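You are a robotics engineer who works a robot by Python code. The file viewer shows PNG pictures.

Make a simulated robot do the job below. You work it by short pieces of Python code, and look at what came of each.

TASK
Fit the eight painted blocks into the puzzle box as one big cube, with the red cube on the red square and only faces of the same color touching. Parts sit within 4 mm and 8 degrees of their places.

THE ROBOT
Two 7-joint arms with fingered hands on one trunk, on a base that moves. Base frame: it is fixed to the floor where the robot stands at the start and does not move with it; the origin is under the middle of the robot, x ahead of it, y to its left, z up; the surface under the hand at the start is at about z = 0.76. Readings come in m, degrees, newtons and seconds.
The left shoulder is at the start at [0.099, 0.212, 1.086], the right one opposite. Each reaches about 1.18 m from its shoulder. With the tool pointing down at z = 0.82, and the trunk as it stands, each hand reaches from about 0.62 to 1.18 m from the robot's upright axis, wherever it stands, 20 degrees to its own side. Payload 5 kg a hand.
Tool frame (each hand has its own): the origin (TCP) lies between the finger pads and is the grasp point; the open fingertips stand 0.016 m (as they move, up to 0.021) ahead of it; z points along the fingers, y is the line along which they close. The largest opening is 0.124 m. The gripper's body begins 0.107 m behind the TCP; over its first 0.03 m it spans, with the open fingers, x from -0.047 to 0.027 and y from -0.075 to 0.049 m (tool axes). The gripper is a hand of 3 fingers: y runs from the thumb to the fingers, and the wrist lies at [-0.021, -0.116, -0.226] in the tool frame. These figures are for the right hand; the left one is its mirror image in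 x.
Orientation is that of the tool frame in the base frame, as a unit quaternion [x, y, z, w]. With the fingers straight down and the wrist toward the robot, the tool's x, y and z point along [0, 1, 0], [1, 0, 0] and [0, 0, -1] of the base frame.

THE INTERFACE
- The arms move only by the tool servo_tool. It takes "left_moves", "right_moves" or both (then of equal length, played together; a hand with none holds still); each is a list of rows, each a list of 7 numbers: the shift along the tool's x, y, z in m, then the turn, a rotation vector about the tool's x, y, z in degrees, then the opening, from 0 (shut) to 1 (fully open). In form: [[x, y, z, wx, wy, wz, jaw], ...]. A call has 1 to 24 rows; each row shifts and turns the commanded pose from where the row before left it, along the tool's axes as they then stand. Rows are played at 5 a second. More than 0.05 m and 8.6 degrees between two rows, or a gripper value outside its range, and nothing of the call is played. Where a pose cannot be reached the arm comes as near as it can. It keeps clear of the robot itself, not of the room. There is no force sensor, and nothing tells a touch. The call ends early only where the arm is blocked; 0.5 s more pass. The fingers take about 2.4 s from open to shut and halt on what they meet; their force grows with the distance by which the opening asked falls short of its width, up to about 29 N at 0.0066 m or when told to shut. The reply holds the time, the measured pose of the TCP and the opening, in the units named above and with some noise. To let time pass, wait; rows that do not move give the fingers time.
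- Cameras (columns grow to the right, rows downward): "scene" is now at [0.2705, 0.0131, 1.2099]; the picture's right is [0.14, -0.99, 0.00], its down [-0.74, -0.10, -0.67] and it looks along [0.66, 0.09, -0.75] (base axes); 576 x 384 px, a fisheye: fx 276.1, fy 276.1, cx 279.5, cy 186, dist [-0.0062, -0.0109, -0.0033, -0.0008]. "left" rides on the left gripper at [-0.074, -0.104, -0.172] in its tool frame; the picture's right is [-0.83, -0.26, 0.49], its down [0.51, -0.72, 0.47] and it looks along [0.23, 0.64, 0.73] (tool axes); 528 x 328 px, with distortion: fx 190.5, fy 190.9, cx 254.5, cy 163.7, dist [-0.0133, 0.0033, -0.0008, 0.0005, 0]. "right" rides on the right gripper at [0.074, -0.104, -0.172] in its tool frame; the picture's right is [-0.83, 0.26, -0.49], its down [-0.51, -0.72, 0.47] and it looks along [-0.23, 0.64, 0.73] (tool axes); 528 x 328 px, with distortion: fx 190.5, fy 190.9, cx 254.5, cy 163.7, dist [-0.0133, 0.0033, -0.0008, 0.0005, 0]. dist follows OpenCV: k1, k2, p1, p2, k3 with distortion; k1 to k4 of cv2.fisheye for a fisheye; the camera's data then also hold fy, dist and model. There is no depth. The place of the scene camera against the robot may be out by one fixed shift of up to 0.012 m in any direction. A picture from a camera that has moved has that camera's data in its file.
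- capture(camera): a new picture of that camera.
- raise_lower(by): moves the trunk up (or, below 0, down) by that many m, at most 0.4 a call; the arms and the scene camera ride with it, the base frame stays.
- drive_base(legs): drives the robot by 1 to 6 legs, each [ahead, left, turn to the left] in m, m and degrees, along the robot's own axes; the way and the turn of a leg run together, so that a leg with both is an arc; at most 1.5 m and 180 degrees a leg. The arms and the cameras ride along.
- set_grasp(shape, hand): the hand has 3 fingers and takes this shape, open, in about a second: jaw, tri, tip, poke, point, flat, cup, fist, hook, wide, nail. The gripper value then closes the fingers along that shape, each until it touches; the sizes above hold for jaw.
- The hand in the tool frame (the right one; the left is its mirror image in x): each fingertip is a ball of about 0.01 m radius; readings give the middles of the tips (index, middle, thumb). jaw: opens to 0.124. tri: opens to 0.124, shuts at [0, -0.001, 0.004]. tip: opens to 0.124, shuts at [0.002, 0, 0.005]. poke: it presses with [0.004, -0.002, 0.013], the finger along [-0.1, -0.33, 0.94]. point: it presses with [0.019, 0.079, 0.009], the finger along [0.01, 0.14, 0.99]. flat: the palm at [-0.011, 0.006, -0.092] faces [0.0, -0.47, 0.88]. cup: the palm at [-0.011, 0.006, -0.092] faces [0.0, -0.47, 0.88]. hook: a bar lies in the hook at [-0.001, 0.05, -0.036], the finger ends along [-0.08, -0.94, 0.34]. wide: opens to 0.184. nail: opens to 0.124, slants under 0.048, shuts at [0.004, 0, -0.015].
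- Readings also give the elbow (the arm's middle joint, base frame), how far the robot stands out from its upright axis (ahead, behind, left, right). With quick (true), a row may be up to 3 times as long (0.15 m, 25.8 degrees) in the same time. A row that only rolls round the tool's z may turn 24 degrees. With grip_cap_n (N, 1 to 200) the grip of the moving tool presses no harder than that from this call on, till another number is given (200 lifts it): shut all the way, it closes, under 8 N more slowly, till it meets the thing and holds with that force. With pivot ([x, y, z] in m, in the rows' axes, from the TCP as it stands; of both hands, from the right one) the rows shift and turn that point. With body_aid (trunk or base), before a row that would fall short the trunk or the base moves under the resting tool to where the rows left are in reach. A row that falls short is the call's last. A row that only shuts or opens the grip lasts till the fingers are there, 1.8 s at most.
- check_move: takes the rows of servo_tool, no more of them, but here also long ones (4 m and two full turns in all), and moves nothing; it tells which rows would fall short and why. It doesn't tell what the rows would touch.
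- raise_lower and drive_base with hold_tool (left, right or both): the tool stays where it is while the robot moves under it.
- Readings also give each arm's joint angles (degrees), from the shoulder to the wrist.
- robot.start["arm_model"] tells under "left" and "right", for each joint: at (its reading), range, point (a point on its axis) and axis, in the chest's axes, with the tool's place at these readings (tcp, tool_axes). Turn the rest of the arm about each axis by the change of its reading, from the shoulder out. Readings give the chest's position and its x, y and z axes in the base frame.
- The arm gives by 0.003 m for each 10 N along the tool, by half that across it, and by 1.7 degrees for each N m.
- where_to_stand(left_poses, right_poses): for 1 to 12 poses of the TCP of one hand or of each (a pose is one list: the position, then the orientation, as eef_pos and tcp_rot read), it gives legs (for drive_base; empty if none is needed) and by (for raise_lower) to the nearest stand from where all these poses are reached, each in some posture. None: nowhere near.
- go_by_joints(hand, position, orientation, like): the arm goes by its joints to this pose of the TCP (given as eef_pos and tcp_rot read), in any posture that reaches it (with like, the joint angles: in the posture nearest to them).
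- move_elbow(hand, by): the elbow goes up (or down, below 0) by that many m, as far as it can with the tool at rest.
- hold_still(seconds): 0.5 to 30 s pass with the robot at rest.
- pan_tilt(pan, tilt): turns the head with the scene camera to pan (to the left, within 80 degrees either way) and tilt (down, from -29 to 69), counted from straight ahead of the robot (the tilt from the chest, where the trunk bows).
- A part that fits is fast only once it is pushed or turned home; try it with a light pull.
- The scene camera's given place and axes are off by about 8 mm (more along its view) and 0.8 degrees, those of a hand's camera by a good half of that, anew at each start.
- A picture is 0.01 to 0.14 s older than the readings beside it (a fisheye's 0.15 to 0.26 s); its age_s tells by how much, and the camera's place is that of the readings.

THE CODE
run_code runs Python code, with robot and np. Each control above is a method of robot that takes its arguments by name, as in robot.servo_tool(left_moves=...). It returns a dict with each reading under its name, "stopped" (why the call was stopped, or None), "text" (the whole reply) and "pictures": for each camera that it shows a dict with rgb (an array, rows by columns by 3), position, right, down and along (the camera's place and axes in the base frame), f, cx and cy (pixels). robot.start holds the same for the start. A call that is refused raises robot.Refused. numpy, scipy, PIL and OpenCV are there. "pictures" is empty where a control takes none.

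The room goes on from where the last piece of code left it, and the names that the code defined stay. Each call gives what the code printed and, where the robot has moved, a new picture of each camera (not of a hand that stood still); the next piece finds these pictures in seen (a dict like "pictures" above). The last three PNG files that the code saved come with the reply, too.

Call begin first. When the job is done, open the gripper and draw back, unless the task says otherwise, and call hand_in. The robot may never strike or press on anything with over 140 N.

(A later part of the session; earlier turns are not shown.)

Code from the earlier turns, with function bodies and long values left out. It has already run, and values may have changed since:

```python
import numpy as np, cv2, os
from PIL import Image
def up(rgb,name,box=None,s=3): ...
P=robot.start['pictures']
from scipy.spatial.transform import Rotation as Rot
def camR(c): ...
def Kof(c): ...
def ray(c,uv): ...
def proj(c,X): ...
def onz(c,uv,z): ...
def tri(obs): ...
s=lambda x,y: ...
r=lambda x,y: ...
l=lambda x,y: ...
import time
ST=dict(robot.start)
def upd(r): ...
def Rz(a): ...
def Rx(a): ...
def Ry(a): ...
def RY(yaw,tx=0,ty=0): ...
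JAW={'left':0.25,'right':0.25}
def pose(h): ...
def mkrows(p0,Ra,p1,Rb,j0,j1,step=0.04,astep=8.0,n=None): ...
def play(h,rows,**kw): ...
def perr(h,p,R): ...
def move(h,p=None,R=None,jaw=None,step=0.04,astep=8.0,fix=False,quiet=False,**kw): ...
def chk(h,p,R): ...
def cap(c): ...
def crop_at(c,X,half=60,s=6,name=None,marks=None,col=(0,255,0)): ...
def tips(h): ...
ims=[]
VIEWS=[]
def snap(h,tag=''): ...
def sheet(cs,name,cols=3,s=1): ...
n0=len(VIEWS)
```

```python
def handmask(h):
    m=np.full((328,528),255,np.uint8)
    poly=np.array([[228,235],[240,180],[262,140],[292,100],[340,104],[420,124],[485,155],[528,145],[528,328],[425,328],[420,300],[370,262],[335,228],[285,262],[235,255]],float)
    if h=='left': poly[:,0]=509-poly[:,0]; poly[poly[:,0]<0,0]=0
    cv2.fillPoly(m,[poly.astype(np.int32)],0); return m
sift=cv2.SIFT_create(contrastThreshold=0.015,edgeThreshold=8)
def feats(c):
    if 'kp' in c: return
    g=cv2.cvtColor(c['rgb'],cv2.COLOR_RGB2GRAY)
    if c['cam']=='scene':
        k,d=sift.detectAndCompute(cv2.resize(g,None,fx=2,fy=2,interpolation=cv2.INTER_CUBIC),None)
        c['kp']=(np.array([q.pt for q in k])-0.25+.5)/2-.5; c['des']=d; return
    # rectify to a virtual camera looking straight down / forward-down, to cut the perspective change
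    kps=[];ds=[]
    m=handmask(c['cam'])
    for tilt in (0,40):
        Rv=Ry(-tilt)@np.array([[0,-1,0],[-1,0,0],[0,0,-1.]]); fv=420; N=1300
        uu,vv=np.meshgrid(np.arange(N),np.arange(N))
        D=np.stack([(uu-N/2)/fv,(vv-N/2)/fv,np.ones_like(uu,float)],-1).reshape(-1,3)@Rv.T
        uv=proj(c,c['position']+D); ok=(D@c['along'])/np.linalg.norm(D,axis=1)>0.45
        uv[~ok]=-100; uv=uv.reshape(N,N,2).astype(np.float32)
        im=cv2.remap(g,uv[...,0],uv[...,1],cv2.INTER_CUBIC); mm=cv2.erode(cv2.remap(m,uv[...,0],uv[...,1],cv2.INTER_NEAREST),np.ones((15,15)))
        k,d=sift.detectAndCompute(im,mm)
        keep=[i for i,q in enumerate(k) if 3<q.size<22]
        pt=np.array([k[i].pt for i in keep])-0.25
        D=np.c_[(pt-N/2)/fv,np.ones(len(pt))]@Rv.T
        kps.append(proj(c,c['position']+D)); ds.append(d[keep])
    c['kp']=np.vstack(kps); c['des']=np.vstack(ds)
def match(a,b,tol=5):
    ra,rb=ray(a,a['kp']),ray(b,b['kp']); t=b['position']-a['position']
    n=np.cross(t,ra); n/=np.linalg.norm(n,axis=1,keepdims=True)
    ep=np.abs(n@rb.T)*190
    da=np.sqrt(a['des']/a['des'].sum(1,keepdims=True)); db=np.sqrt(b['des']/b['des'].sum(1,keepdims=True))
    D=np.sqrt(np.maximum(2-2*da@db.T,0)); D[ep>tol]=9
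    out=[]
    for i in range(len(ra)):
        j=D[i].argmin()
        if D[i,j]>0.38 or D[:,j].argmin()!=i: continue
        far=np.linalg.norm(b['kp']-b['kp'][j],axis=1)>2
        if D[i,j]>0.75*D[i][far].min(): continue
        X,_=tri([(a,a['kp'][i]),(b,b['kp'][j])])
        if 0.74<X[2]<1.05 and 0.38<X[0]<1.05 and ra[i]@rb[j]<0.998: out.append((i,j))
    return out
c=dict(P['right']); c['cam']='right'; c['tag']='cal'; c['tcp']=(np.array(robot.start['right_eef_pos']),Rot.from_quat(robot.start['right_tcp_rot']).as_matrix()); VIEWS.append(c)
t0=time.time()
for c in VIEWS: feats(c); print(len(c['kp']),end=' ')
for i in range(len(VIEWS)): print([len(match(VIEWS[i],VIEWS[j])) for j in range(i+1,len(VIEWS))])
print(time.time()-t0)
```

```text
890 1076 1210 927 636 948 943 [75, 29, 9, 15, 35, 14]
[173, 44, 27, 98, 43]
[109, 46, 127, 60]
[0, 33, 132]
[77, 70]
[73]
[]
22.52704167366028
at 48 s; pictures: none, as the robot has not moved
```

```python
CMD={}
def gbj(h,p,R,like='cur'):
    kw={}
    if isinstance(like,str): like=ST[h+'_joint angles']
    if like is not None: kw['like']=[float(x) for x in like]
    r=upd(robot.go_by_joints(hand=h,position=[float(x) for x in p],orientation=[float(x) for x in Rot.from_matrix(R).as_quat()],**kw))
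    CMD[h]=(np.array(p,float),R.copy()); rep(h); return r
def rep(h):
    e,w=perr(h,*CMD[h]); print(h,'cmd',CMD[h][0],'cmd-meas mm',np.round(e*1000,1),'deg',np.round(w,1),'w',ST[h+'_width'],'q',np.round(ST[h+'_joint angles']).astype(int),'elb',np.round(ST[h+'_elbow'],2))
class Stop(Exception): pass
def play(h,rows,**kw):
    r=None
    for i in range(0,len(rows),24):
        r=upd(robot.servo_tool(**{h+'_moves':rows[i:i+24]},**kw))
        JAW[h]=rows[i:i+24][-1][6]
        if r.get('stopped'):
            CMD[h]=pose(h); raise Stop(r['text'][:600])
        p,R=CMD[h]
        for q in rows[i:i+24]:
            p=p+R@np.array(q[:3]); R=R@Rot.from_rotvec(q[3:6],degrees=True).as_matrix()
        CMD[h]=(p,R)
    return r
def move(h,p=None,R=None,jaw=None,step=0.04,astep=8.0,quiet=False,**kw):
    p0,Ra=CMD[h]
    p=p0 if p is None else np.array(p,float); R=Ra if R is None else R
    j=JAW[h] if jaw is None else jaw
    r=play(h,mkrows(p0,Ra,p,R,j,j,step,astep),**kw)
    if not quiet: rep(h)
    return r
def chk(h,p,R):
    p0,Ra=CMD[h]
    r=robot.check_move(**{h+'_moves':mkrows(p0,Ra,np.array(p,float),R,JAW[h],JAW[h],n=8)}); print(r['text']); return r
_snap=snap
def snap(h,tag=''):
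    c=_snap(h,tag)
    if h in CMD: c['cmd']=CMD[h]
    return c
gbj('right',[0.7,-0.05,1.05],RY(-20,-15))
gbj('left',[0.505,0.62,1.055],RY(0))
n0=len(VIEWS)
snap('left','cal')
for p,R in [([0.72,0.0,1.03],RY(-10,15)),([0.78,0.15,0.98],RY(0,10)),([0.82,0.2,0.95],RY(15,0)),([0.82,0.2,0.95],RY(40,0,-10)),([0.80,0.12,0.97],RY(50,20,0)),([0.72,0.05,0.98],RY(45,0,20)),([0.7,-0.1,1.05],RY(30,-15,0))]:
    move('right',p,R); snap('right','cal')
sheet(VIEWS[n0:],'a.png')
```

```text
right cmd [ 0.7  -0.05  1.05] cmd-meas mm [-0.4  0.3  0.5] deg [-0.2 -0.4  0.1] w 0.0281 q [ 144   34  -89  123   58 -105  101] elb [ 0.49 -0.45  1.22]
left cmd [0.505 0.62  1.055] cmd-meas mm [0.8 0.8 0.5] deg [-0.1 -0.2 -0.1] w 0.0298 q [ -1  74  74 116  86 -92  10] elb [0.04 0.68 1.  ]
right cmd [ 0.72 -0.    1.03] cmd-meas mm [-1.2 -0.4  0.5] deg [ 0.2 -0.  -0.1] w 0.0281 q [139  30 -82 103  82 -98  81] elb [ 0.52 -0.42  1.19]
right cmd [0.78 0.15 0.98] cmd-meas mm [-1.8 -1.8 -1.4] deg [ 0.1 -0.1 -0. ] w 0.0281 q [136  13 -87  88  74 -89  75] elb [ 0.56 -0.28  1.17]
right cmd [0.82 0.2  0.95] cmd-meas mm [-2.   1.   1.7] deg [ 0. -0. -0.] w 0.0283 q [133  11 -88  86  64 -76  64] elb [ 0.57 -0.27  1.14]
right cmd [0.82 0.2  0.95] cmd-meas mm [-0.3  0.5  0.5] deg [0.2 0.3 0. ] w 0.0283 q [134  12 -89  87  67 -68  37] elb [ 0.57 -0.28  1.15]
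right cmd [0.8  0.12 0.97] cmd-meas mm [ 0.9  1.4 -1. ] deg [-0.3 -0.1  0.2] w 0.0283 q [134  14 -85  76  92 -81  13] elb [ 0.57 -0.29  1.16]
right cmd [0.72 0.05 0.98] cmd-meas mm [-1.3  2.8 -1.7] deg [-0.3  0.3  0.2] w 0.0283 q [123  38 -74 104  94 -63  27] elb [ 0.5  -0.48  1.08]
right cmd [ 0.7  -0.1   1.05] cmd-meas mm [-1.3 -1.8  2.6] deg [-0.3  0.4 -0.1] w 0.0283 q [129  57 -73 125  68 -64  44] elb [ 0.39 -0.59  1.11]
at 65 s; pictures: scene, right, left, a.png
```

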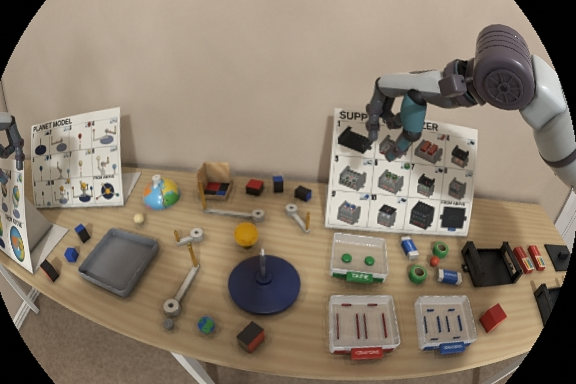

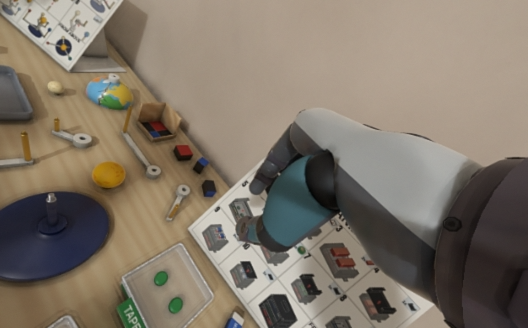

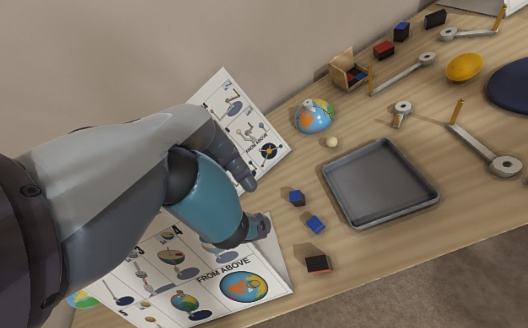

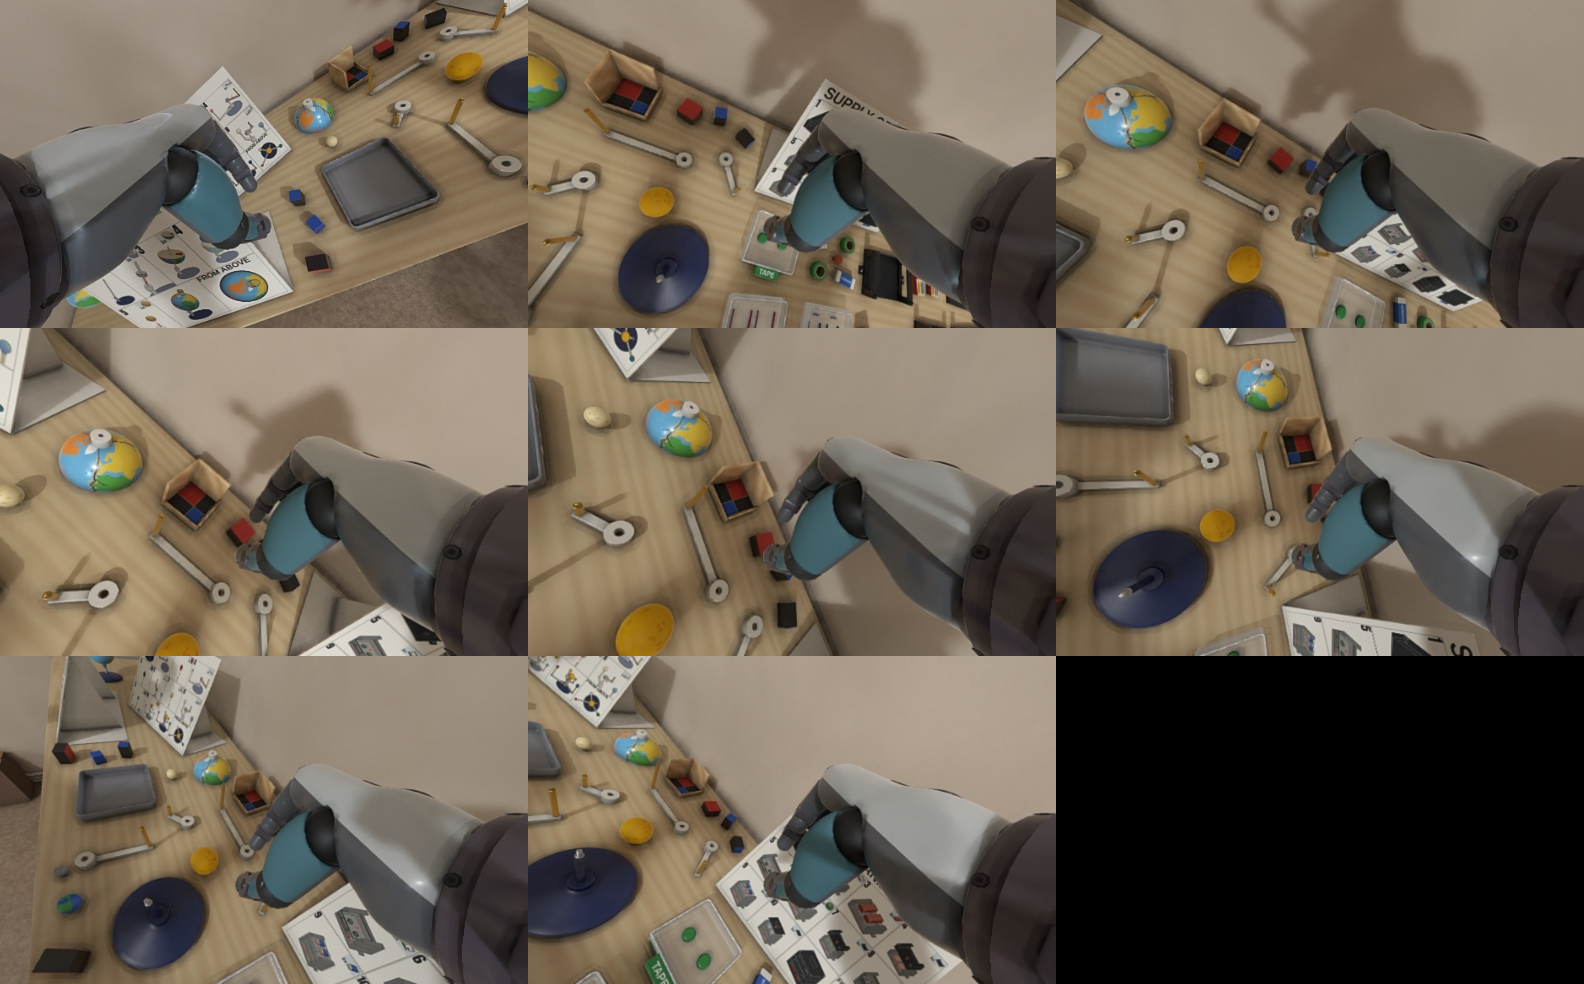

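```python
move('right',[0.6,-0.3,1.12],RY(30))
n0=len(VIEWS)
for p,R in [([0.62,0.45,1.08],RY(0)),([0.72,0.42,1.04],RY(-15,10)),([0.78,0.36,1.0],RY(-40,0)),([0.78,0.36,1.0],RY(-70,0)),([0.72,0.3,1.02],RY(-60,15,10)),([0.72,0.25,1.02],RY(-30,-10,-15)),([0.78,0.33,0.99],RY(0,10,0)),([0.72,0.3,1.02],RY(20,5,0)),([0.68,0.4,1.06],RY(0,-15,10))]:
    move('left',p,R); snap('left','cal')
sheet(VIEWS[n0:],'a.png')
```

```text
right cmd [ 0.6  -0.3   1.12] cmd-meas mm [ 0.   2.  -4.6] deg [-0.1  0.2  0. ] w 0.0283 q [134  74 -63 121  98 -83  20] elb [ 0.25 -0.66  1.13]
left cmd [0.62 0.45 1.08] cmd-meas mm [-0.6  0.9 -3.5] deg [-0.2 -0.1 -0.2] w 0.0298 q [ -2  95  65 119  86 -81  34] elb [0.16 0.68 1.14]
left cmd [0.72 0.42 1.04] cmd-meas mm [-1.7 -0.2 -0.1] deg [-0.   0.1  0.2] w 0.0298 q [-12 111  62 102  99 -72  16] elb [0.26 0.65 1.21]
left cmd [0.78 0.36 1.  ] cmd-meas mm [-2.1  0.7  1.1] deg [-0.1  0.2 -0.1] w 0.0298 q [-24 115  67  97 110 -56 -13] elb [0.31 0.63 1.19]
left cmd [0.78 0.36 1.  ] cmd-meas mm [ 1.4  1.6 -0.6] deg [ 0.2 -0.1  0.1] w 0.0298 q [-31 119  74  85 129 -70 -51] elb [0.34 0.62 1.18]
left cmd [0.72 0.3  1.02] cmd-meas mm [-1.   0.3 -2.5] deg [-0.2  0.3 -0.3] w 0.0298 q [-18 120  66 105 107 -69 -22] elb [0.33 0.61 1.23]
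left cmd [0.72 0.25 1.02] cmd-meas mm [-0.3  1.6 -0.9] deg [ 0.1  0.  -0. ] w 0.0298 q [-21 110  66 112 109 -44  12] elb [0.27 0.65 1.18]
left cmd [0.78 0.33 0.99] cmd-meas mm [-1.7  1.1  0.1] deg [0.1 0.  0.1] w 0.0298 q [-17 123  58 101  91 -66  42] elb [0.34 0.6  1.25]
left cmd [0.72 0.3  1.02] cmd-meas mm [-2.2  1.3  1.5] deg [-0.   0.3 -0.3] w 0.0298 q [ -9 122  56 115  81 -76  75] elb [0.31 0.6  1.27]
left cmd [0.68 0.4  1.06] cmd-meas mm [ 1.5  0.7 -0.5] deg [ 0.2 -0.2  0.1] w 0.0298 q [  2 101  53 127  63 -70  50] elb [0.19 0.67 1.17]
at 84 s; pictures: scene, right, left, a.png
```

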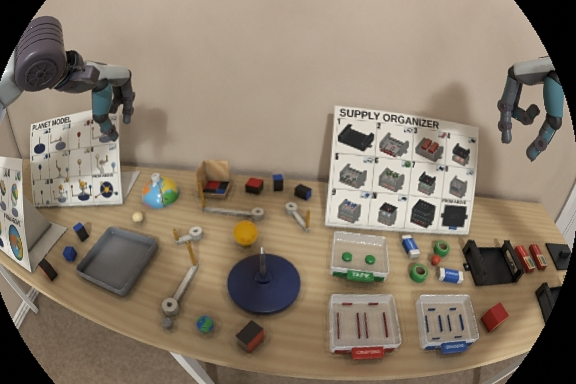

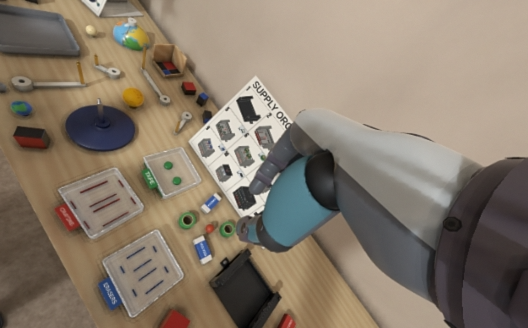

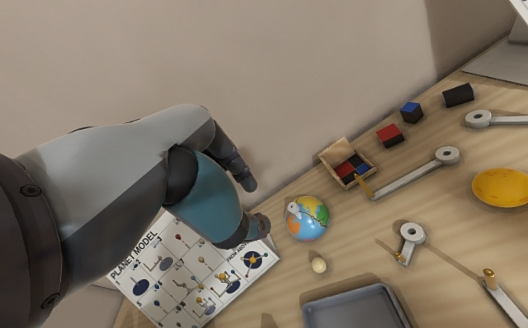

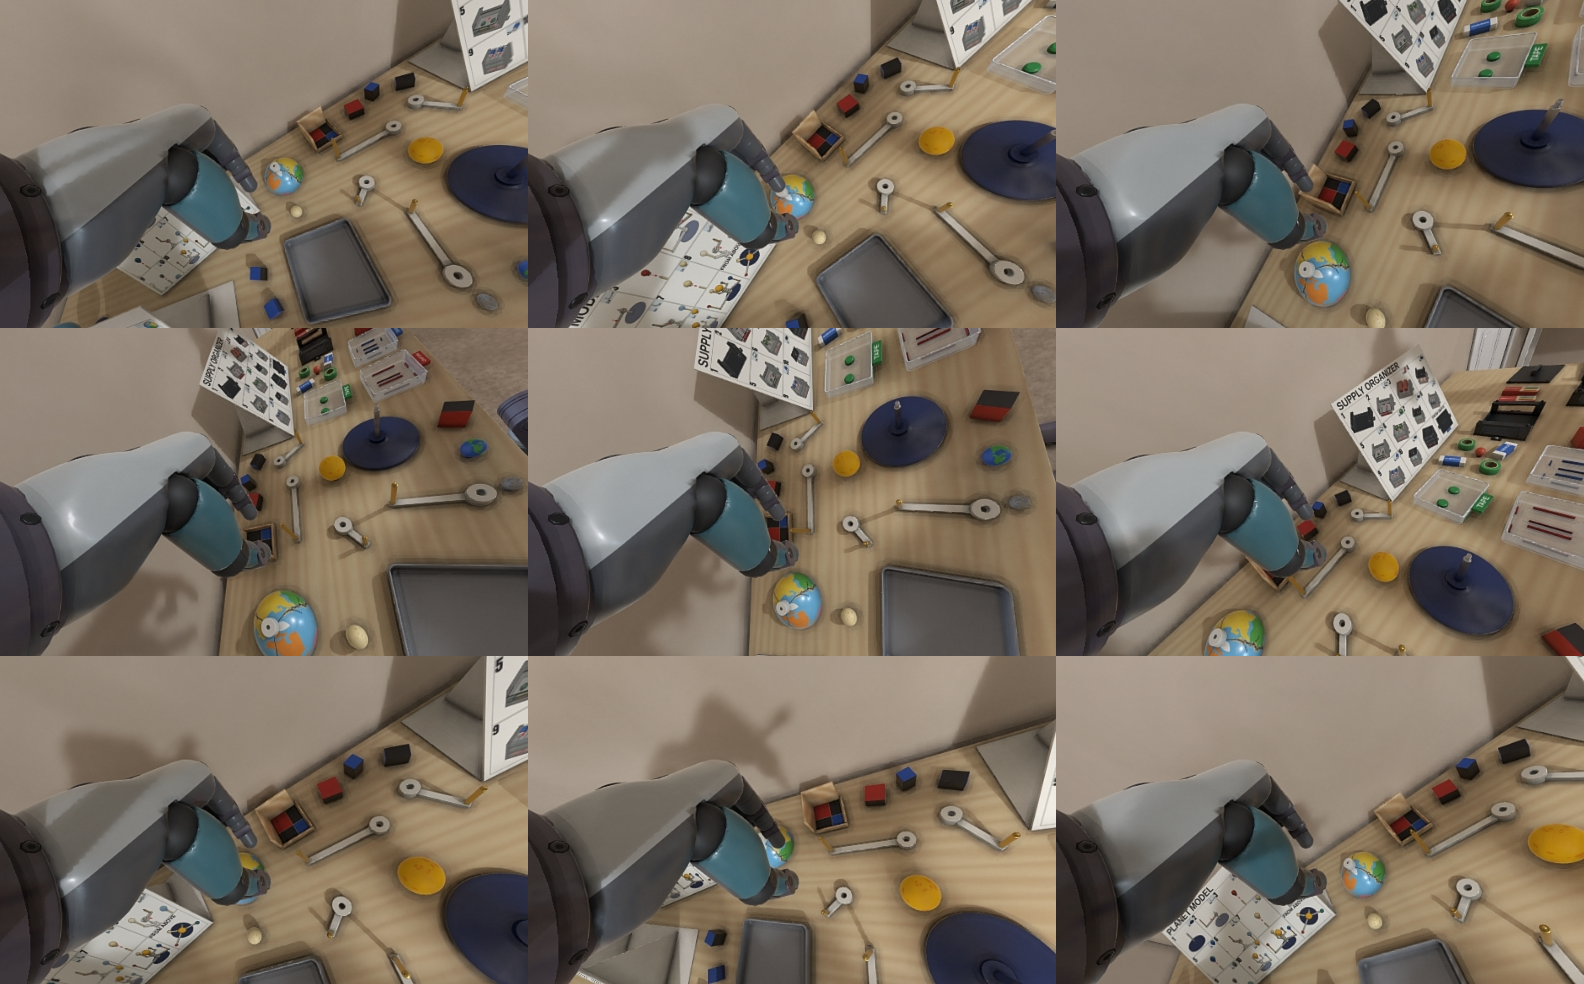

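```python
print(os.cpu_count())
t0=time.time()
for c in VIEWS: feats(c)
print(time.time()-t0)
MT={}
for i in range(len(VIEWS)):
    for j in range(i+1,len(VIEWS)):
        if np.linalg.norm(VIEWS[i]['position']-VIEWS[j]['position'])>0.03: MT[i,j]=match(VIEWS[i],VIEWS[j],6)
print(time.time()-t0, sum(len(v) for v in MT.values()))
```

```text
2
51.55662965774536
74.21688032150269 16954
at 84 s; pictures: none, as the robot has not moved
```

```python
def tracks(MT,VS):
    par={}
    def key(v,i):
        return (v,VS[v]['cl'][i])
    for c in VS:
        if 'cl' not in c:
            from scipy.spatial import cKDTree
            T=cKDTree(c['kp']); cl=np.arange(len(c['kp']))
            for a,b in sorted(T.query_pairs(0.5)): cl[b]=cl[a]
            c['cl']=cl
    def f(x):
        while par.setdefault(x,x)!=x: par[x]=par[par[x]]; x=par[x]
        return x
    for (a,b),ms in MT.items():
        for i,j in ms: par[f(key(a,i))]=f(key(b,j))
    G={}
    for x in list(par): G.setdefault(f(x),[]).append(x)
    out=[]
    for g in G.values():
        vs=[v for v,_ in g]; g=[x for x in g if vs.count(x[0])==1]
        if len(g)>=3: out.append([(v,VS[v]['kp'][i]) for v,i in g])
    return out
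TR=tracks(MT,VIEWS); print(len(TR),sum(map(len,TR)))
def withpose(c,p,R):
    d=dict(c); d['position']=p; d['right'],d['down'],d['along']=R.T; return d
def pert(c,x):
    R=camR(c); return withpose(c,c['position']+R@x[:3],R@Rot.from_rotvec(x[3:]).as_matrix())
def BA(VS,TR,prior,iters=15,sig=0.3):
    # prior(xs)-> residual vector over extra+pose params handled by caller through linear prior matrix
    nv=len(VS); ov=np.array([v for t in TR for v,_ in t]); op=np.array([k for k,t in enumerate(TR) for _ in t]); ou=np.array([u for t in TR for _,u in t])
    X=np.array([tri([(VS[v],u) for v,u in t])[0] for t in TR]); xs=np.zeros((nv,6))
    Hp,gp0=prior
    for it in range(iters):
        res=np.zeros((len(ov),2)); Jc=np.zeros((len(ov),2,6)); Jp=np.zeros((len(ov),2,3))
        for v in range(nv):
            m=ov==v
            if not m.any(): continue
            c=pert(VS[v],xs[v]); XX=X[op[m]]; u0=proj(c,XX); res[m]=u0-ou[m]
            for k in range(6):
                e=np.zeros(6); e[k]=1e-6; Jc[m,:,k]=(proj(pert(VS[v],xs[v]+e),XX)-u0)/1e-6
            for k in range(3):
                e=np.zeros(3); e[k]=1e-6; Jp[m,:,k]=(proj(c,XX+e)-u0)/1e-6
        sc=max(sig*1.3,3*0.6**it); w=1/(1+(res**2).sum(1)/sc**2)/sig**2
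        V=np.zeros((len(X),3,3)); np.add.at(V,op,np.einsum('n,nia,nib->nab',w,Jp,Jp)); V+=np.eye(3)*10
        gp=np.zeros((len(X),3)); np.add.at(gp,op,np.einsum('n,nia,ni->na',w,Jp,res))
        U=np.zeros((nv,6,6)); np.add.at(U,ov,np.einsum('n,nia,nib->nab',w,Jc,Jc))
        gc=np.zeros((nv,6)); np.add.at(gc,ov,np.einsum('n,nia,ni->na',w,Jc,res))
        W=np.zeros((len(X),nv,6,3)); W[op,ov]=np.einsum('n,nia,nib->nab',w,Jc,Jp); W=W.reshape(len(X),nv*6,3)
        Vi=np.linalg.inv(V); WV=W@Vi
        from scipy.linalg import block_diag
        S_=block_diag(*U)-np.einsum('pab,pcb->ac',WV,W,optimize=True); g=gc.ravel()-np.einsum('pab,pb->a',WV,gp)
        dx=-np.linalg.solve(S_+Hp,g+Hp@xs.ravel()+gp0); xs+=dx.reshape(nv,6)
        X-=np.einsum('pab,pb->pa',Vi,gp+np.einsum('pab,a->pb',W,dx))
    e=np.linalg.norm(res,axis=1); print('median px',np.median(e),'p90',np.percentile(e,90))
    return xs,X,(ov,op,ou,res),S_
def prior_he(VS,sp=0.0012,sr=np.radians(.15)):
    nv=len(VS); C=np.zeros((nv*6,nv*6))
    for i,a in enumerate(VS):
        C[i*6:i*6+6,i*6:i*6+6]+=np.diag([sp**2]*3+[sr**2]*3)
        for j,b in enumerate(VS):
            if a['cam']==b['cam']: C[i*6:i*6+6,j*6:j*6+6]+=np.diag([.004**2]*3+[np.radians(.5)**2]*3)
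    return np.linalg.inv(C),np.zeros(nv*6)
t0=time.time()
xs,X,ob,S_=BA(VIEWS,TR,prior_he(VIEWS)); print(time.time()-t0)
for c,x in zip(VIEWS,xs):
    cc=pert(c,x); out=[c['cam'][0],np.round(np.r_[x[:3]*1e3,np.degrees(x[3:])],2)]
    for k in('tcp','cmd'):
        if k in c:
            p,R=c[k]; out.append(np.round(np.r_[R.T@(cc['position']-p)*1e3,Rot.from_matrix(R.T@camR(cc)).as_rotvec(degrees=True)],1))
    print(*out)
```

```text
925 4866
median px 0.26094866812806494 p90 1.9837291114247937
3.974501848220825
r [ 4.61 -0.69 -1.13 -0.    0.08 -0.06] [  71.5 -103.5 -174.4  -32.    48.9  144.1]
r [ 4.4  -0.44 -1.7  -0.13  0.09 -0.04] [  70.9 -102.  -173.5  -31.8   48.8  144.3]
r [ 3.81 -0.9  -0.28 -0.04 -0.    0.04] [  71.  -104.2 -174.8  -31.8   48.8  144.2]
r [ 3.83 -0.73 -2.    0.04  0.13 -0.09] [  71.1 -104.1 -174.3  -31.9   48.8  144.1]
r [ 4.17 -1.07 -1.38  0.05 -0.04 -0.05] [  71.  -104.4 -175.3  -31.9   48.8  144.1]
r [ 3.93 -1.41 -0.96 -0.11  0.14 -0.03] [  72.2 -102.9 -174.2  -31.9   48.6  144.2]
r [ 4.37 -0.43 -1.96 -0.07 -0.   -0.  ] [  72.6 -104.  -174.1  -31.9   48.7  144.1]
l [ 0.39  2.54  1.78 -0.19  0.11 -0.11] [ -72.1 -105.1 -171.4  -31.7  -48.7 -144.4] [ -73.2 -104.6 -171.1  -31.7  -48.4 -144.5]
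r [ 3.28 -0.32 -2.35 -0.06  0.04 -0.16] [  71.8 -103.4 -175.5  -31.9   48.9  144.2] [  72.2 -102.5 -174.9  -32.    49.   144.1]
r [ 3.93 -0.82 -1.18  0.04 -0.05 -0.14] [  71.2 -104.6 -173.9  -31.9   48.9  144.2] [  72.4 -103.  -176.   -31.8   48.9  144.1]
r [ 4.12 -0.56 -2.69 -0.08  0.14 -0.07] [  71.6 -103.2 -175.3  -31.9   48.6  144.2] [  69.8 -102.3 -173.5  -31.7   48.9  144.1]
r [ 3.78 -0.93 -1.97  0.02  0.17 -0.04] [  73.3 -103.5 -175.2  -32.    48.8  144.1] [  72.7 -103.6 -175.1  -32.4   48.8  144.2]
r [ 3.89 -0.   -1.27  0.01  0.07 -0.14] [  72.4 -102.9 -175.6  -32.    48.8  144.1] [  71.1 -104.9 -176.6  -31.8   48.8  144.2]
r [ 4.16  0.07 -2.87 -0.01  0.06  0.07] [  70.6 -103.6 -174.2  -31.6   48.8  144.2] [  69.  -105.7 -176.2  -31.9   49.   144.3]
r [ 4.19 -0.77 -2.26  0.    0.13 -0.06] [  72.3 -102.8 -175.5  -32.    48.8  144.2] [  73.1 -102.3 -172.1  -32.1   49.   144. ]
l [ 1.37  2.15  1.91 -0.19  0.06 -0.1 ] [ -73.  -104.7 -170.1  -31.7  -48.8 -144.5] [ -73.7 -104.  -173.5  -31.8  -48.6 -144.4]
l [ 2.11  1.52  1.22 -0.11 -0.03 -0.16] [ -74.  -106.1 -170.   -31.8  -48.8 -144.5] [ -73.4 -104.8 -169.8  -31.8  -48.9 -144.3]
l [ 0.36  2.31  0.5  -0.16  0.04 -0.18] [ -73.2 -105.4 -170.4  -31.8  -48.7 -144.5] [ -72.5 -103.6 -168.9  -32.   -48.9 -144.4]
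l [ 0.09  1.78  1.55 -0.2   0.07 -0.15] [ -72.9 -104.6 -170.8  -31.9  -48.6 -144.4] [ -74.3 -104.1 -171.3  -31.8  -48.7 -144.5]
l [ 1.6   1.84  0.28 -0.22  0.01 -0.18] [ -74.5 -104.7 -170.4  -31.9  -48.7 -144.5] [ -74.1 -104.8 -172.8  -32.1  -48.8 -144.5]
l [ 0.05  1.8   1.31 -0.34 -0.02 -0.16] [ -72.3 -106.6 -170.3  -31.8  -48.6 -144.6] [ -73.6 -106.3 -170.3  -31.9  -48.8 -144.5]
l [ 0.64  2.93  2.03 -0.29  0.03 -0.16] [ -73.5 -105.7 -171.8  -31.9  -48.6 -144.4] [ -74.6 -104.5 -171.9  -31.9  -48.8 -144.3]
l [ 0.38  1.19  1.13 -0.25  0.13 -0.2 ] [ -72.1 -105.7 -171.2  -31.8  -48.4 -144.4] [ -74.3 -104.5 -169.5  -31.9  -48.7 -144.5]
l [ 0.35  2.45 -0.05 -0.15  0.11 -0.19] [ -73.1 -105.8 -171.1  -31.7  -48.6 -144.6] [ -72.9 -106.7 -170.2  -31.7  -49.  -144.4]
at 84 s; pictures: none, as the robot has not moved
```

```python
CV=[pert(c,x) for c,x in zip(VIEWS,xs)]
HE={};OFF={}
for h in('left','right'):
    ii=[i for i,c in enumerate(VIEWS) if c['cam']==h]
    OFF[h]=xs[ii].mean(0)
    HE[h]=(np.mean([VIEWS[i]['tcp'][1].T@(CV[i]['position']-VIEWS[i]['tcp'][0]) for i in ii],0),Rot.from_matrix([VIEWS[i]['tcp'][1].T@camR(CV[i]) for i in ii]).mean().as_matrix())
print(OFF,HE)
ov,op,ou,res=ob; e=np.linalg.norm(res,axis=1)
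good=[k for k in range(len(X)) if (e[op==k]<0.6).sum()>=3]
print(len(good))
MAPX=X[good]
def zoom(c,X,size=0.075,N=500,marks=None,lines=None,up=np.array([0,0,1.])):
    # virtual pinhole looking at X
    z=np.array(X,float)-c['position']; d=np.linalg.norm(z); z/=d
    x=np.cross(z,up if abs(z@up)<0.97 else np.array([1.,0,0])); x/=np.linalg.norm(x); y=np.cross(z,x)
    f=N/2/(size/d); Rv=np.stack([x,y,z],1)
    uu,vv=np.meshgrid(np.arange(N),np.arange(N))
    D=np.stack([(uu-N/2)/f,(vv-N/2)/f,np.ones_like(uu,float)],-1).reshape(-1,3)@Rv.T
    uv=proj(c,c['position']+D).reshape(N,N,2).astype(np.float32)
    im=cv2.remap(c['rgb'],uv[...,0],uv[...,1],cv2.INTER_CUBIC)
    im=(255*(im/255.)**0.75).astype(np.uint8)
    v=dict(position=c['position'],right=x,down=y,along=z,f=f,fy=f,cx=N/2,cy=N/2,dist=np.zeros(5),model='radial',rgb=im)
    if lines is not None:
        for a,b in lines:
            u=proj(v,np.array([a,b])); cv2.line(im,tuple((u[0]*16).astype(int)),tuple((u[1]*16).astype(int)),(0,255,0),1,cv2.LINE_AA,4)
    if marks is not None:
        for m in proj(v,np.array(marks).reshape(-1,3)): cv2.circle(im,tuple((m*16).astype(int)),24,(0,255,0),-1,cv2.LINE_AA,4)
    return v
ZB=[zoom(CV[i],[0.895,0.295,0.795]) for i in (9,10,11,12,17,21)]
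sheet(ZB,'a.png')
```

```text
{'left': array([ 0.0007,  0.0021,  0.0012, -0.0037,  0.0009, -0.0028]), 'right': array([ 0.004 , -0.0006, -0.0017, -0.0004,  0.0012, -0.001 ])} {'left': (array([-0.0731, -0.1054, -0.1707]), array([[-0.832 ,  0.5032,  0.2336],
       [-0.2594, -0.7251,  0.6379],
       [ 0.4904,  0.4701,  0.7338]])), 'right': (array([ 0.0717, -0.1035, -0.1747]), array([[-0.8296, -0.5073, -0.2331],
       [ 0.2615, -0.7219,  0.6407],
       [-0.4933,  0.4706,  0.7316]]))}
640
at 84 s; pictures: a.png
```

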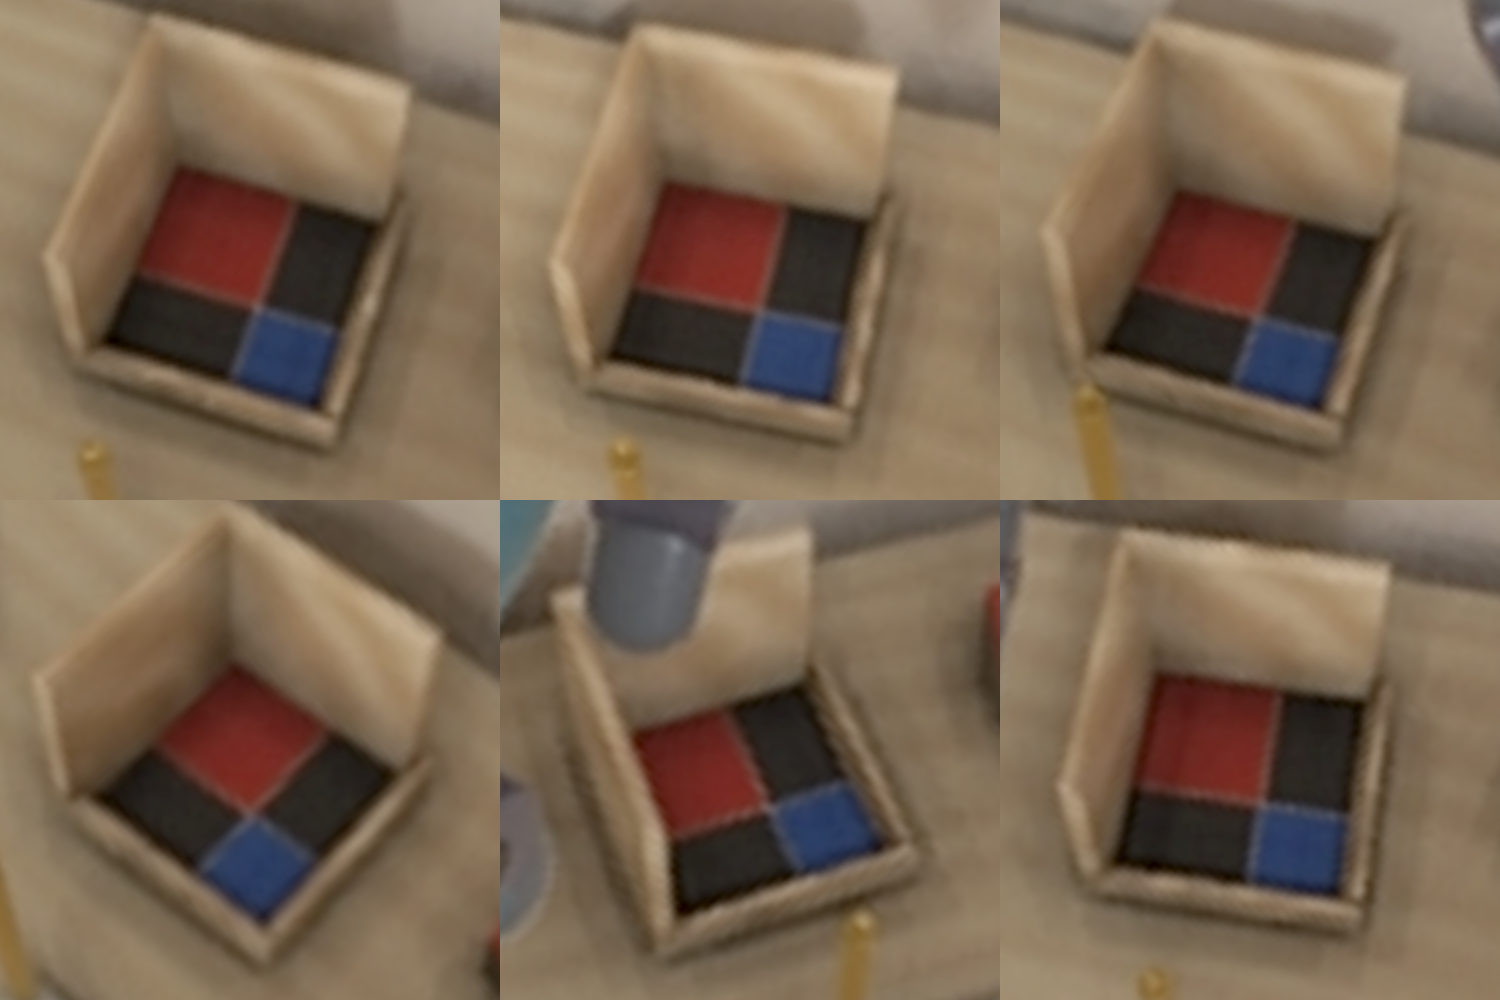

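```python
def tz(Z,d):
    X_,r=tri([(Z[k],np.array(u,float)) for k,u in d.items()]); return X_,np.abs(r).max()
pk={'cross':{0:(257,305),1:(260,311),2:(258,316),3:(250,312),4:(270,307),5:(265,303)},
'corner':{0:(180,168),1:(165,183),2:(180,190),3:(233,163),5:(156,175)},
'rb back':{0:(296,203),1:(286,207),2:(297,220),3:(328,230),4:(230,210),5:(282,187)},
'rb left':{0:(137,272),1:(135,287),2:(137,287),3:(157,248),5:(137,290)},
'back top R':{0:(412,88),1:(398,68),2:(405,77),3:(443,135),4:(310,30),5:(390,63)},
'left top F':{0:(47,255),1:(52,260),2:(43,232),3:(35,177),5:(60,285)},
'top corner out':{0:(153,18),1:(138,27),2:(160,20),3:(228,5),4:(55,97),5:(125,32)},
'rim in':{0:(320,408),1:(335,408),2:(322,410),3:(265,420),4:(385,345),5:(342,398)},
'outer bot':{0:(335,448),1:(348,442),2:(340,448),3:(265,465),4:(415,372),5:(358,430)},
'peg':{0:(92,452),1:(123,450),2:(88,395),4:(360,420),5:(153,480)}}
for k,d in pk.items(): print(k,*tz(ZB,d))
ims=[]
for i in (9,13,21,22):
    ims.append(zoom(CV[i],[0.915,0.11,0.775],size=0.11,N=700))
sheet(ims,'a.png',2); ZR=ims
import matplotlib; matplotlib.use('Agg'); import matplotlib.pyplot as plt
plt.figure(figsize=(14,8)); plt.scatter(-MAPX[:,1],MAPX[:,0],c=MAPX[:,2],s=12,cmap='jet'); plt.colorbar(); plt.axis('equal'); plt.grid(); plt.savefig('b.png'); plt.close()
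```

```text
cross [0.8898 0.2902 0.7693] 3.4
corner [0.9291 0.3337 0.7675] 1.6
rb back [0.9292 0.2918 0.7704] 7.0
rb left [0.8893 0.3314 0.7643] 2.3
back top R [0.9398 0.2634 0.837 ] 5.3
left top F [0.8543 0.3379 0.8346] 2.6
top corner out [0.9359 0.3406 0.8364] 3.9
rim in [0.864  0.2605 0.771 ] 4.9
outer bot [0.8568 0.2532 0.7637] 3.8
peg [0.8011 0.2979 0.8577] 1.7
Traceback (most recent call last):
  File "code14", line 19, in <module>
    import matplotlib; matplotlib.use('Agg'); import matplotlib.pyplot as plt
    ^^^^^^^^^^^^^^^^^
ModuleNotFoundError: No module named 'matplotlib'
at 84 s; pictures: a.png
```

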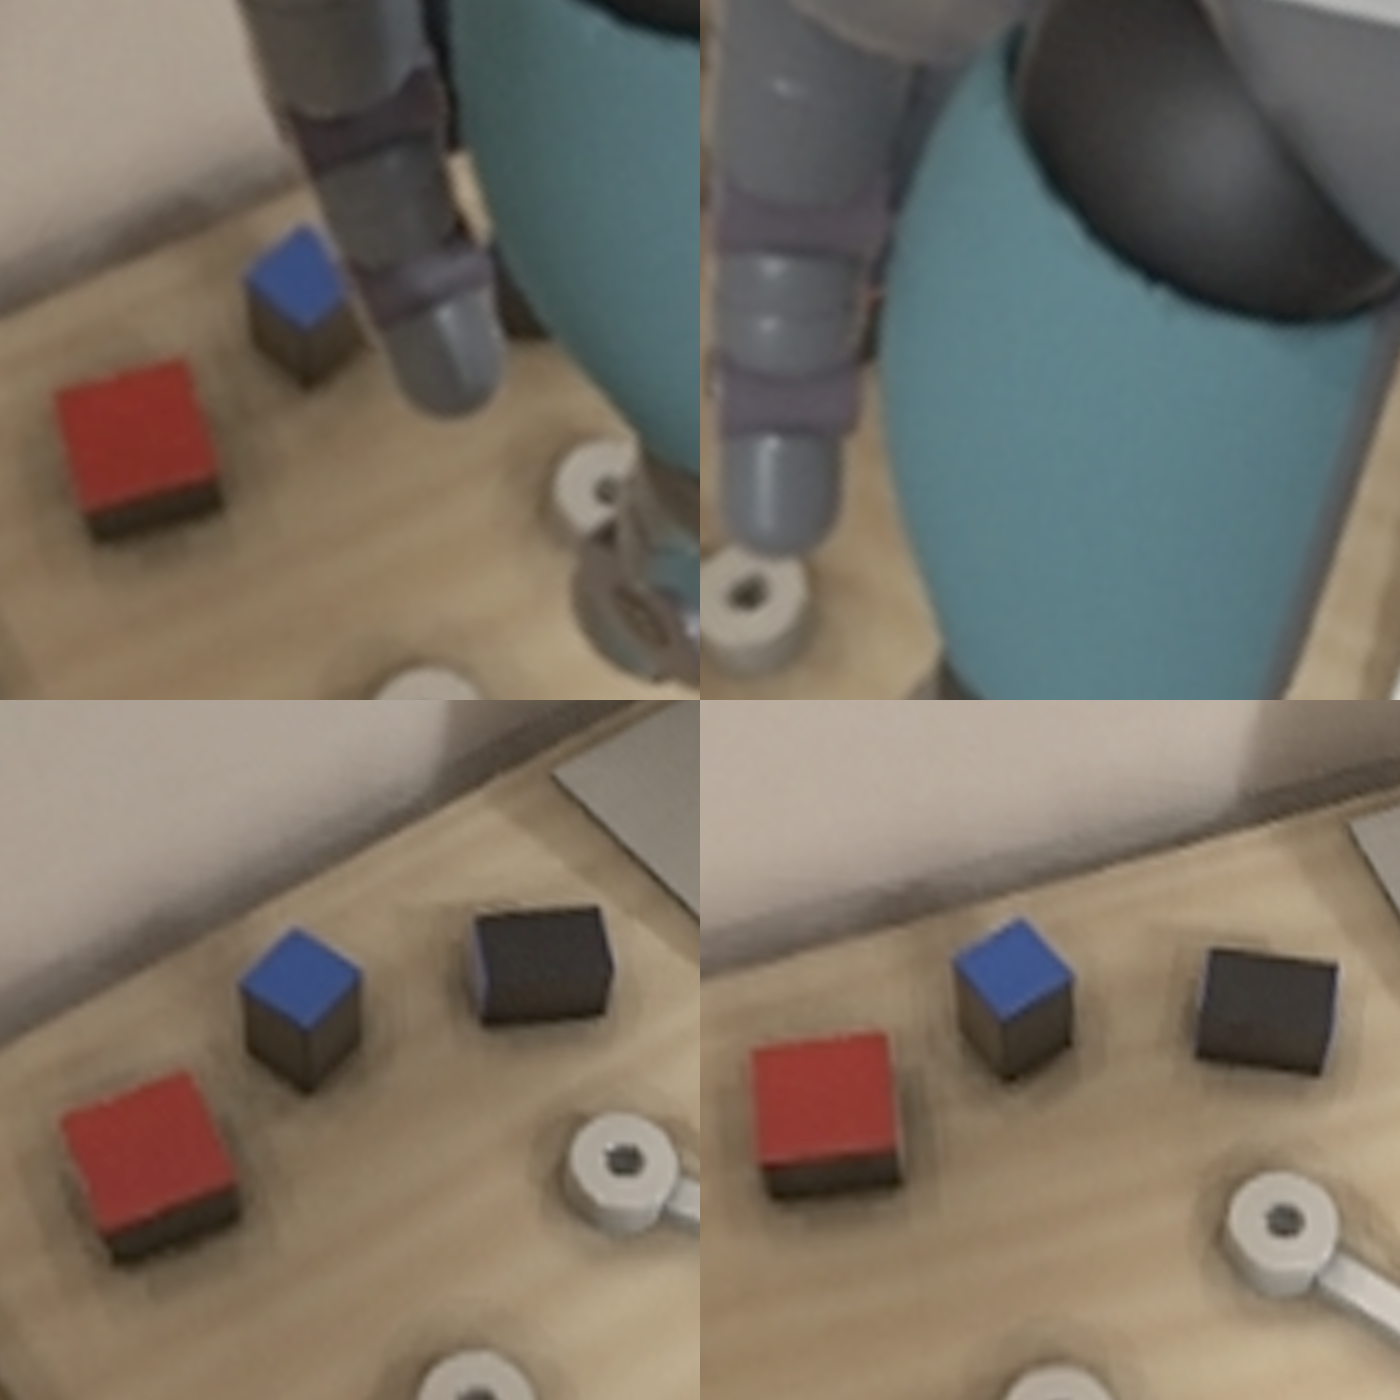

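```python
from scipy.ndimage import map_coordinates
import itertools
def cub_edges(ctr,R,dims,campos):
    h=np.array(dims)/2; q=R.T@(campos-ctr); E=[]
    for ax in range(3):
        o=[k for k in range(3) if k!=ax]
        for s1 in(-1,1):
            for s2 in(-1,1):
                a=np.zeros(3); a[o[0]]=s1*h[o[0]]; a[o[1]]=s2*h[o[1]]; b=a.copy(); a[ax]=-h[ax]; b[ax]=h[ax]
                vis=(s1*q[o[0]]>h[o[0]]) or (s2*q[o[1]]>h[o[1]])
                E.append((ctr+R@a,ctr+R@b,vis))
    return E
def occluded(pts,campos,cubs,shrink=0.0006):
    occ=np.zeros(len(pts),bool)
    for ctr,R,dims in cubs:
        o=(campos-ctr)@R; d=(pts-campos)@R; h=np.array(dims)/2-shrink
        d=np.where(np.abs(d)<1e-9,1e-9,d); t1=(-h-o)/d; t2=(h-o)/d
        tn=np.minimum(t1,t2).max(1); tf=np.maximum(t1,t2).min(1)
        occ|=(tn<tf)&(tn<0.997)&(tf>0)
    return occ
HM={h:handmask(h) for h in('left','right')}; HM['scene']=np.full((384,576),255,np.uint8)
def measure(c,E,cubs,rng=3,thr=5,usemask=True):
    img=c.get('flt')
    if img is None: img=c['flt']=c['rgb'].astype(np.float32)
    out=[]; ts=np.arange(-rng-1,rng+1.01,0.25); H,W=img.shape[:2]
    for k,(A,B,vis) in enumerate(E):
        if not vis: continue
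        if min((A-c['position'])@c['along'],(B-c['position'])@c['along'])<0.03: continue
        ua,ub=proj(c,np.array([A,B])); L=np.linalg.norm(ub-ua)
        if L<5 or L>400: continue
        n=max(1,int((L-3)/2)); t=(1.8+(L-3.6)*(np.arange(n)+.5)/n)/L
        pts=A+np.outer(t,B-A); u=proj(c,pts); tg=(ub-ua)/L; nr=np.array([-tg[1],tg[0]])
        ok=(u[:,0]>4)&(u[:,0]<W-5)&(u[:,1]>4)&(u[:,1]<H-5)&~occluded(pts,c['position'],cubs)
        m=c.get('mask',HM[c['cam']]) if usemask else None
        for i in np.where(ok)[0]:
            if m is not None and not m[int(u[i,1]),int(u[i,0])]: continue
            g=u[i]+ts[:,None,None]*nr+np.array([-.7,0,.7])[None,:,None]*tg
            pr=np.stack([map_coordinates(img[...,ch],[g[...,1],g[...,0]],order=1).mean(1) for ch in range(3)],1)
            gr=np.linalg.norm(pr[6:]-pr[:-6],axis=1)/1.5; tt=ts[3:-3]
            pk=[j for j in range(1,len(gr)-1) if gr[j]>=gr[j-1] and gr[j]>gr[j+1] and gr[j]>thr]
            if not pk: continue
            j=max(pk,key=lambda j:np.sqrt(gr[j])*np.exp(-tt[j]**2/(2*(rng*.7)**2)))
            dd=0.5*(gr[j-1]-gr[j+1])/(gr[j-1]-2*gr[j]+gr[j+1])
            out.append((k,t[i],*(u[i]+(tt[j]+dd*.25)*nr),*nr,min(1,gr[j]/25)))
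    return np.array(out).reshape(-1,7)
def fit(model,x0,cams,scale,rngs=(4,3,2,1.5),prior=None,camfree=None,others=[],usemask=True,verbose=True):
    # model(x,campos)->(edges,cuboids). camfree=(sigma_pos,sigma_rot) lets each camera shift a little
    x0=np.array(x0,float); n=len(x0); scale=np.array(scale,float); nc=len(cams) if camfree else 0
    z=np.zeros(n+6*nc); cs=np.array([camfree[0]]*3+[np.radians(camfree[1])]*3) if camfree else None
    for c in cams:
        if 'flt' not in c: c['flt']=c['rgb'].astype(np.float32)
    gc=lambda z,i: pert(cams[i],z[n+6*i:n+6*i+6]*cs) if camfree else cams[i]
    def rv(z,i,m):
        c=gc(z,i); E,_=model(x0+z[:n]*scale,c['position']); k=m[:,0].astype(int)
        A=np.array([e[0] for e in E])[k]; B=np.array([e[1] for e in E])[k]
        return ((proj(c,A+(B-A)*m[:,1:2])-m[:,2:4])*m[:,4:6]).sum(1)
    for rng in rngs:
        M=[]
        for i in range(len(cams)):
            c=gc(z,i); E,cb=model(x0+z[:n]*scale,c['position']); M.append(measure(c,E,cb+others,rng,usemask=usemask))
        for it in range(3):
            H=np.eye(len(z)); g=z.copy(); allr=[]
            for i,m in enumerate(M):
                if not len(m): allr.append(np.zeros(0)); continue
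                r0=rv(z,i,m); idx=list(range(n))+(list(range(n+6*i,n+6*i+6)) if camfree else []); J=np.zeros((len(m),len(idx)))
                for a,k in enumerate(idx):
                    zz=z.copy(); zz[k]+=1e-4; J[:,a]=(rv(zz,i,m)-r0)/1e-4
                w=m[:,6]/(1+(r0/(rng*.3))**2)/0.5**2
                H[np.ix_(idx,idx)]+=J.T@(J*w[:,None]); g[idx]+=J.T@(w*r0); allr.append(r0)
            z-=np.linalg.solve(H,g)
    sd=np.sqrt(np.diag(np.linalg.inv(H)))[:n]*scale
    if verbose: print(' n',[len(r) for r in allr],'med',[round(float(np.median(np.abs(r))),2) for r in allr if len(r)])
    return x0+z[:n]*scale,sd,[gc(z,i) for i in range(len(cams))]
def m_free(x,cp):
    cb=(np.array([x[0],x[1],x[2]+x[6]/2]),Rz(x[3]),x[4:7]); return cub_edges(*cb,cp),[cb]
def drawfit(cams,model,x,ctr,size=0.05,N=330,others=[]):
    ims=[]
    for c in cams:
        E,cb=model(x,c['position']); ls=[]
        for A,B,v in E:
            if not v: continue
            t=np.linspace(0,1,13); p=A+np.outer(t,B-A); oc=occluded(p,c['position'],cb+others)
            ls+=[(p[i],p[i+1]) for i in range(0,12,2) if not(oc[i] or oc[i+1])]
        ims.append(zoom(c,ctr,size,N,lines=ls)['rgb'])
    return ims
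def init_top(v,pts,z):
    Q=onz(v,np.array(pts,float),z); d1=Q[1]-Q[0]+Q[2]-Q[3]; d2=Q[3]-Q[0]+Q[2]-Q[1]
    return Q.mean(0),np.degrees(np.arctan2(d1[1],d1[0])),np.linalg.norm(d1)/2,np.linalg.norm(d2)/2
INI={'R1':(init_top(ZR[2],[(62,412),(188,372),(240,482),(108,535)],.79),.028),
'B1':(init_top(ZR[2],[(240,285),(297,228),(362,270),(308,328)],.804),.042),
'B2':(init_top(ZR[2],[(477,213),(600,207),(612,268),(487,280)],.79),.028)}
ims=[];BL={}
use=[CV[i] for i in (3,4,8,9,14,15,16,17,21,22,23)]
for k,((c,yw,l1,l2),hh) in INI.items():
    print(k,c,yw,l1,l2)
    x,sd,cc=fit(m_free,[c[0],c[1],.762,yw,l1,l2,hh],use,[.005,.005,.003,10,.004,.004,.004],camfree=(.0004,.06))
    print(x,sd); BL[k]=x
    ims+=drawfit([cc[i] for i in (0,3,7,8,9)],m_free,x,[x[0],x[1],.775],0.04,300)
sheet(ims,'a.png',5)
```

```text
R1 [0.9128 0.1826 0.79  ] -102.21193287935044 0.03947116833632486 0.04198661561520547
 n [37, 48, 43, 35, 26, 30, 33, 35, 45, 45, 44] med [0.09, 0.12, 0.17, 0.1, 0.14, 0.06, 0.08, 0.1, 0.21, 0.09, 0.05]
[   0.9151    0.1825    0.7584 -101.3056    0.0408    0.0413    0.0284] [0.0005 0.0002 0.0009 0.398  0.0002 0.0003 0.0004]
B1 [0.9295 0.1175 0.804 ] -72.7167819721656 0.026670705723668767 0.025558108477495498
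 n [26, 30, 27, 6, 18, 24, 27, 24, 35, 36, 36] med [0.13, 0.17, 0.14, 0.03, 0.22, 0.06, 0.06, 0.07, 0.1, 0.13, 0.13]
[  0.9317   0.1163   0.759  -72.9685   0.0268   0.0271   0.0417] [0.0006 0.0003 0.0009 0.8086 0.0002 0.0003 0.0005]
B2 [0.9053 0.0417 0.79  ] -119.8880926356508 0.039686252603982515 0.025169545226183032
 n [4, 22, 21, 0, 17, 26, 26, 24, 37, 36, 43] med [0.03, 0.04, 0.09, 0.08, 0.05, 0.08, 0.08, 0.08, 0.08, 0.08]
[   0.9064    0.0404    0.7599 -119.1013    0.0407    0.0267    0.0271] [0.0006 0.0004 0.0009 0.5408 0.0002 0.0006 0.0007]
at 84 s; pictures: a.png
```

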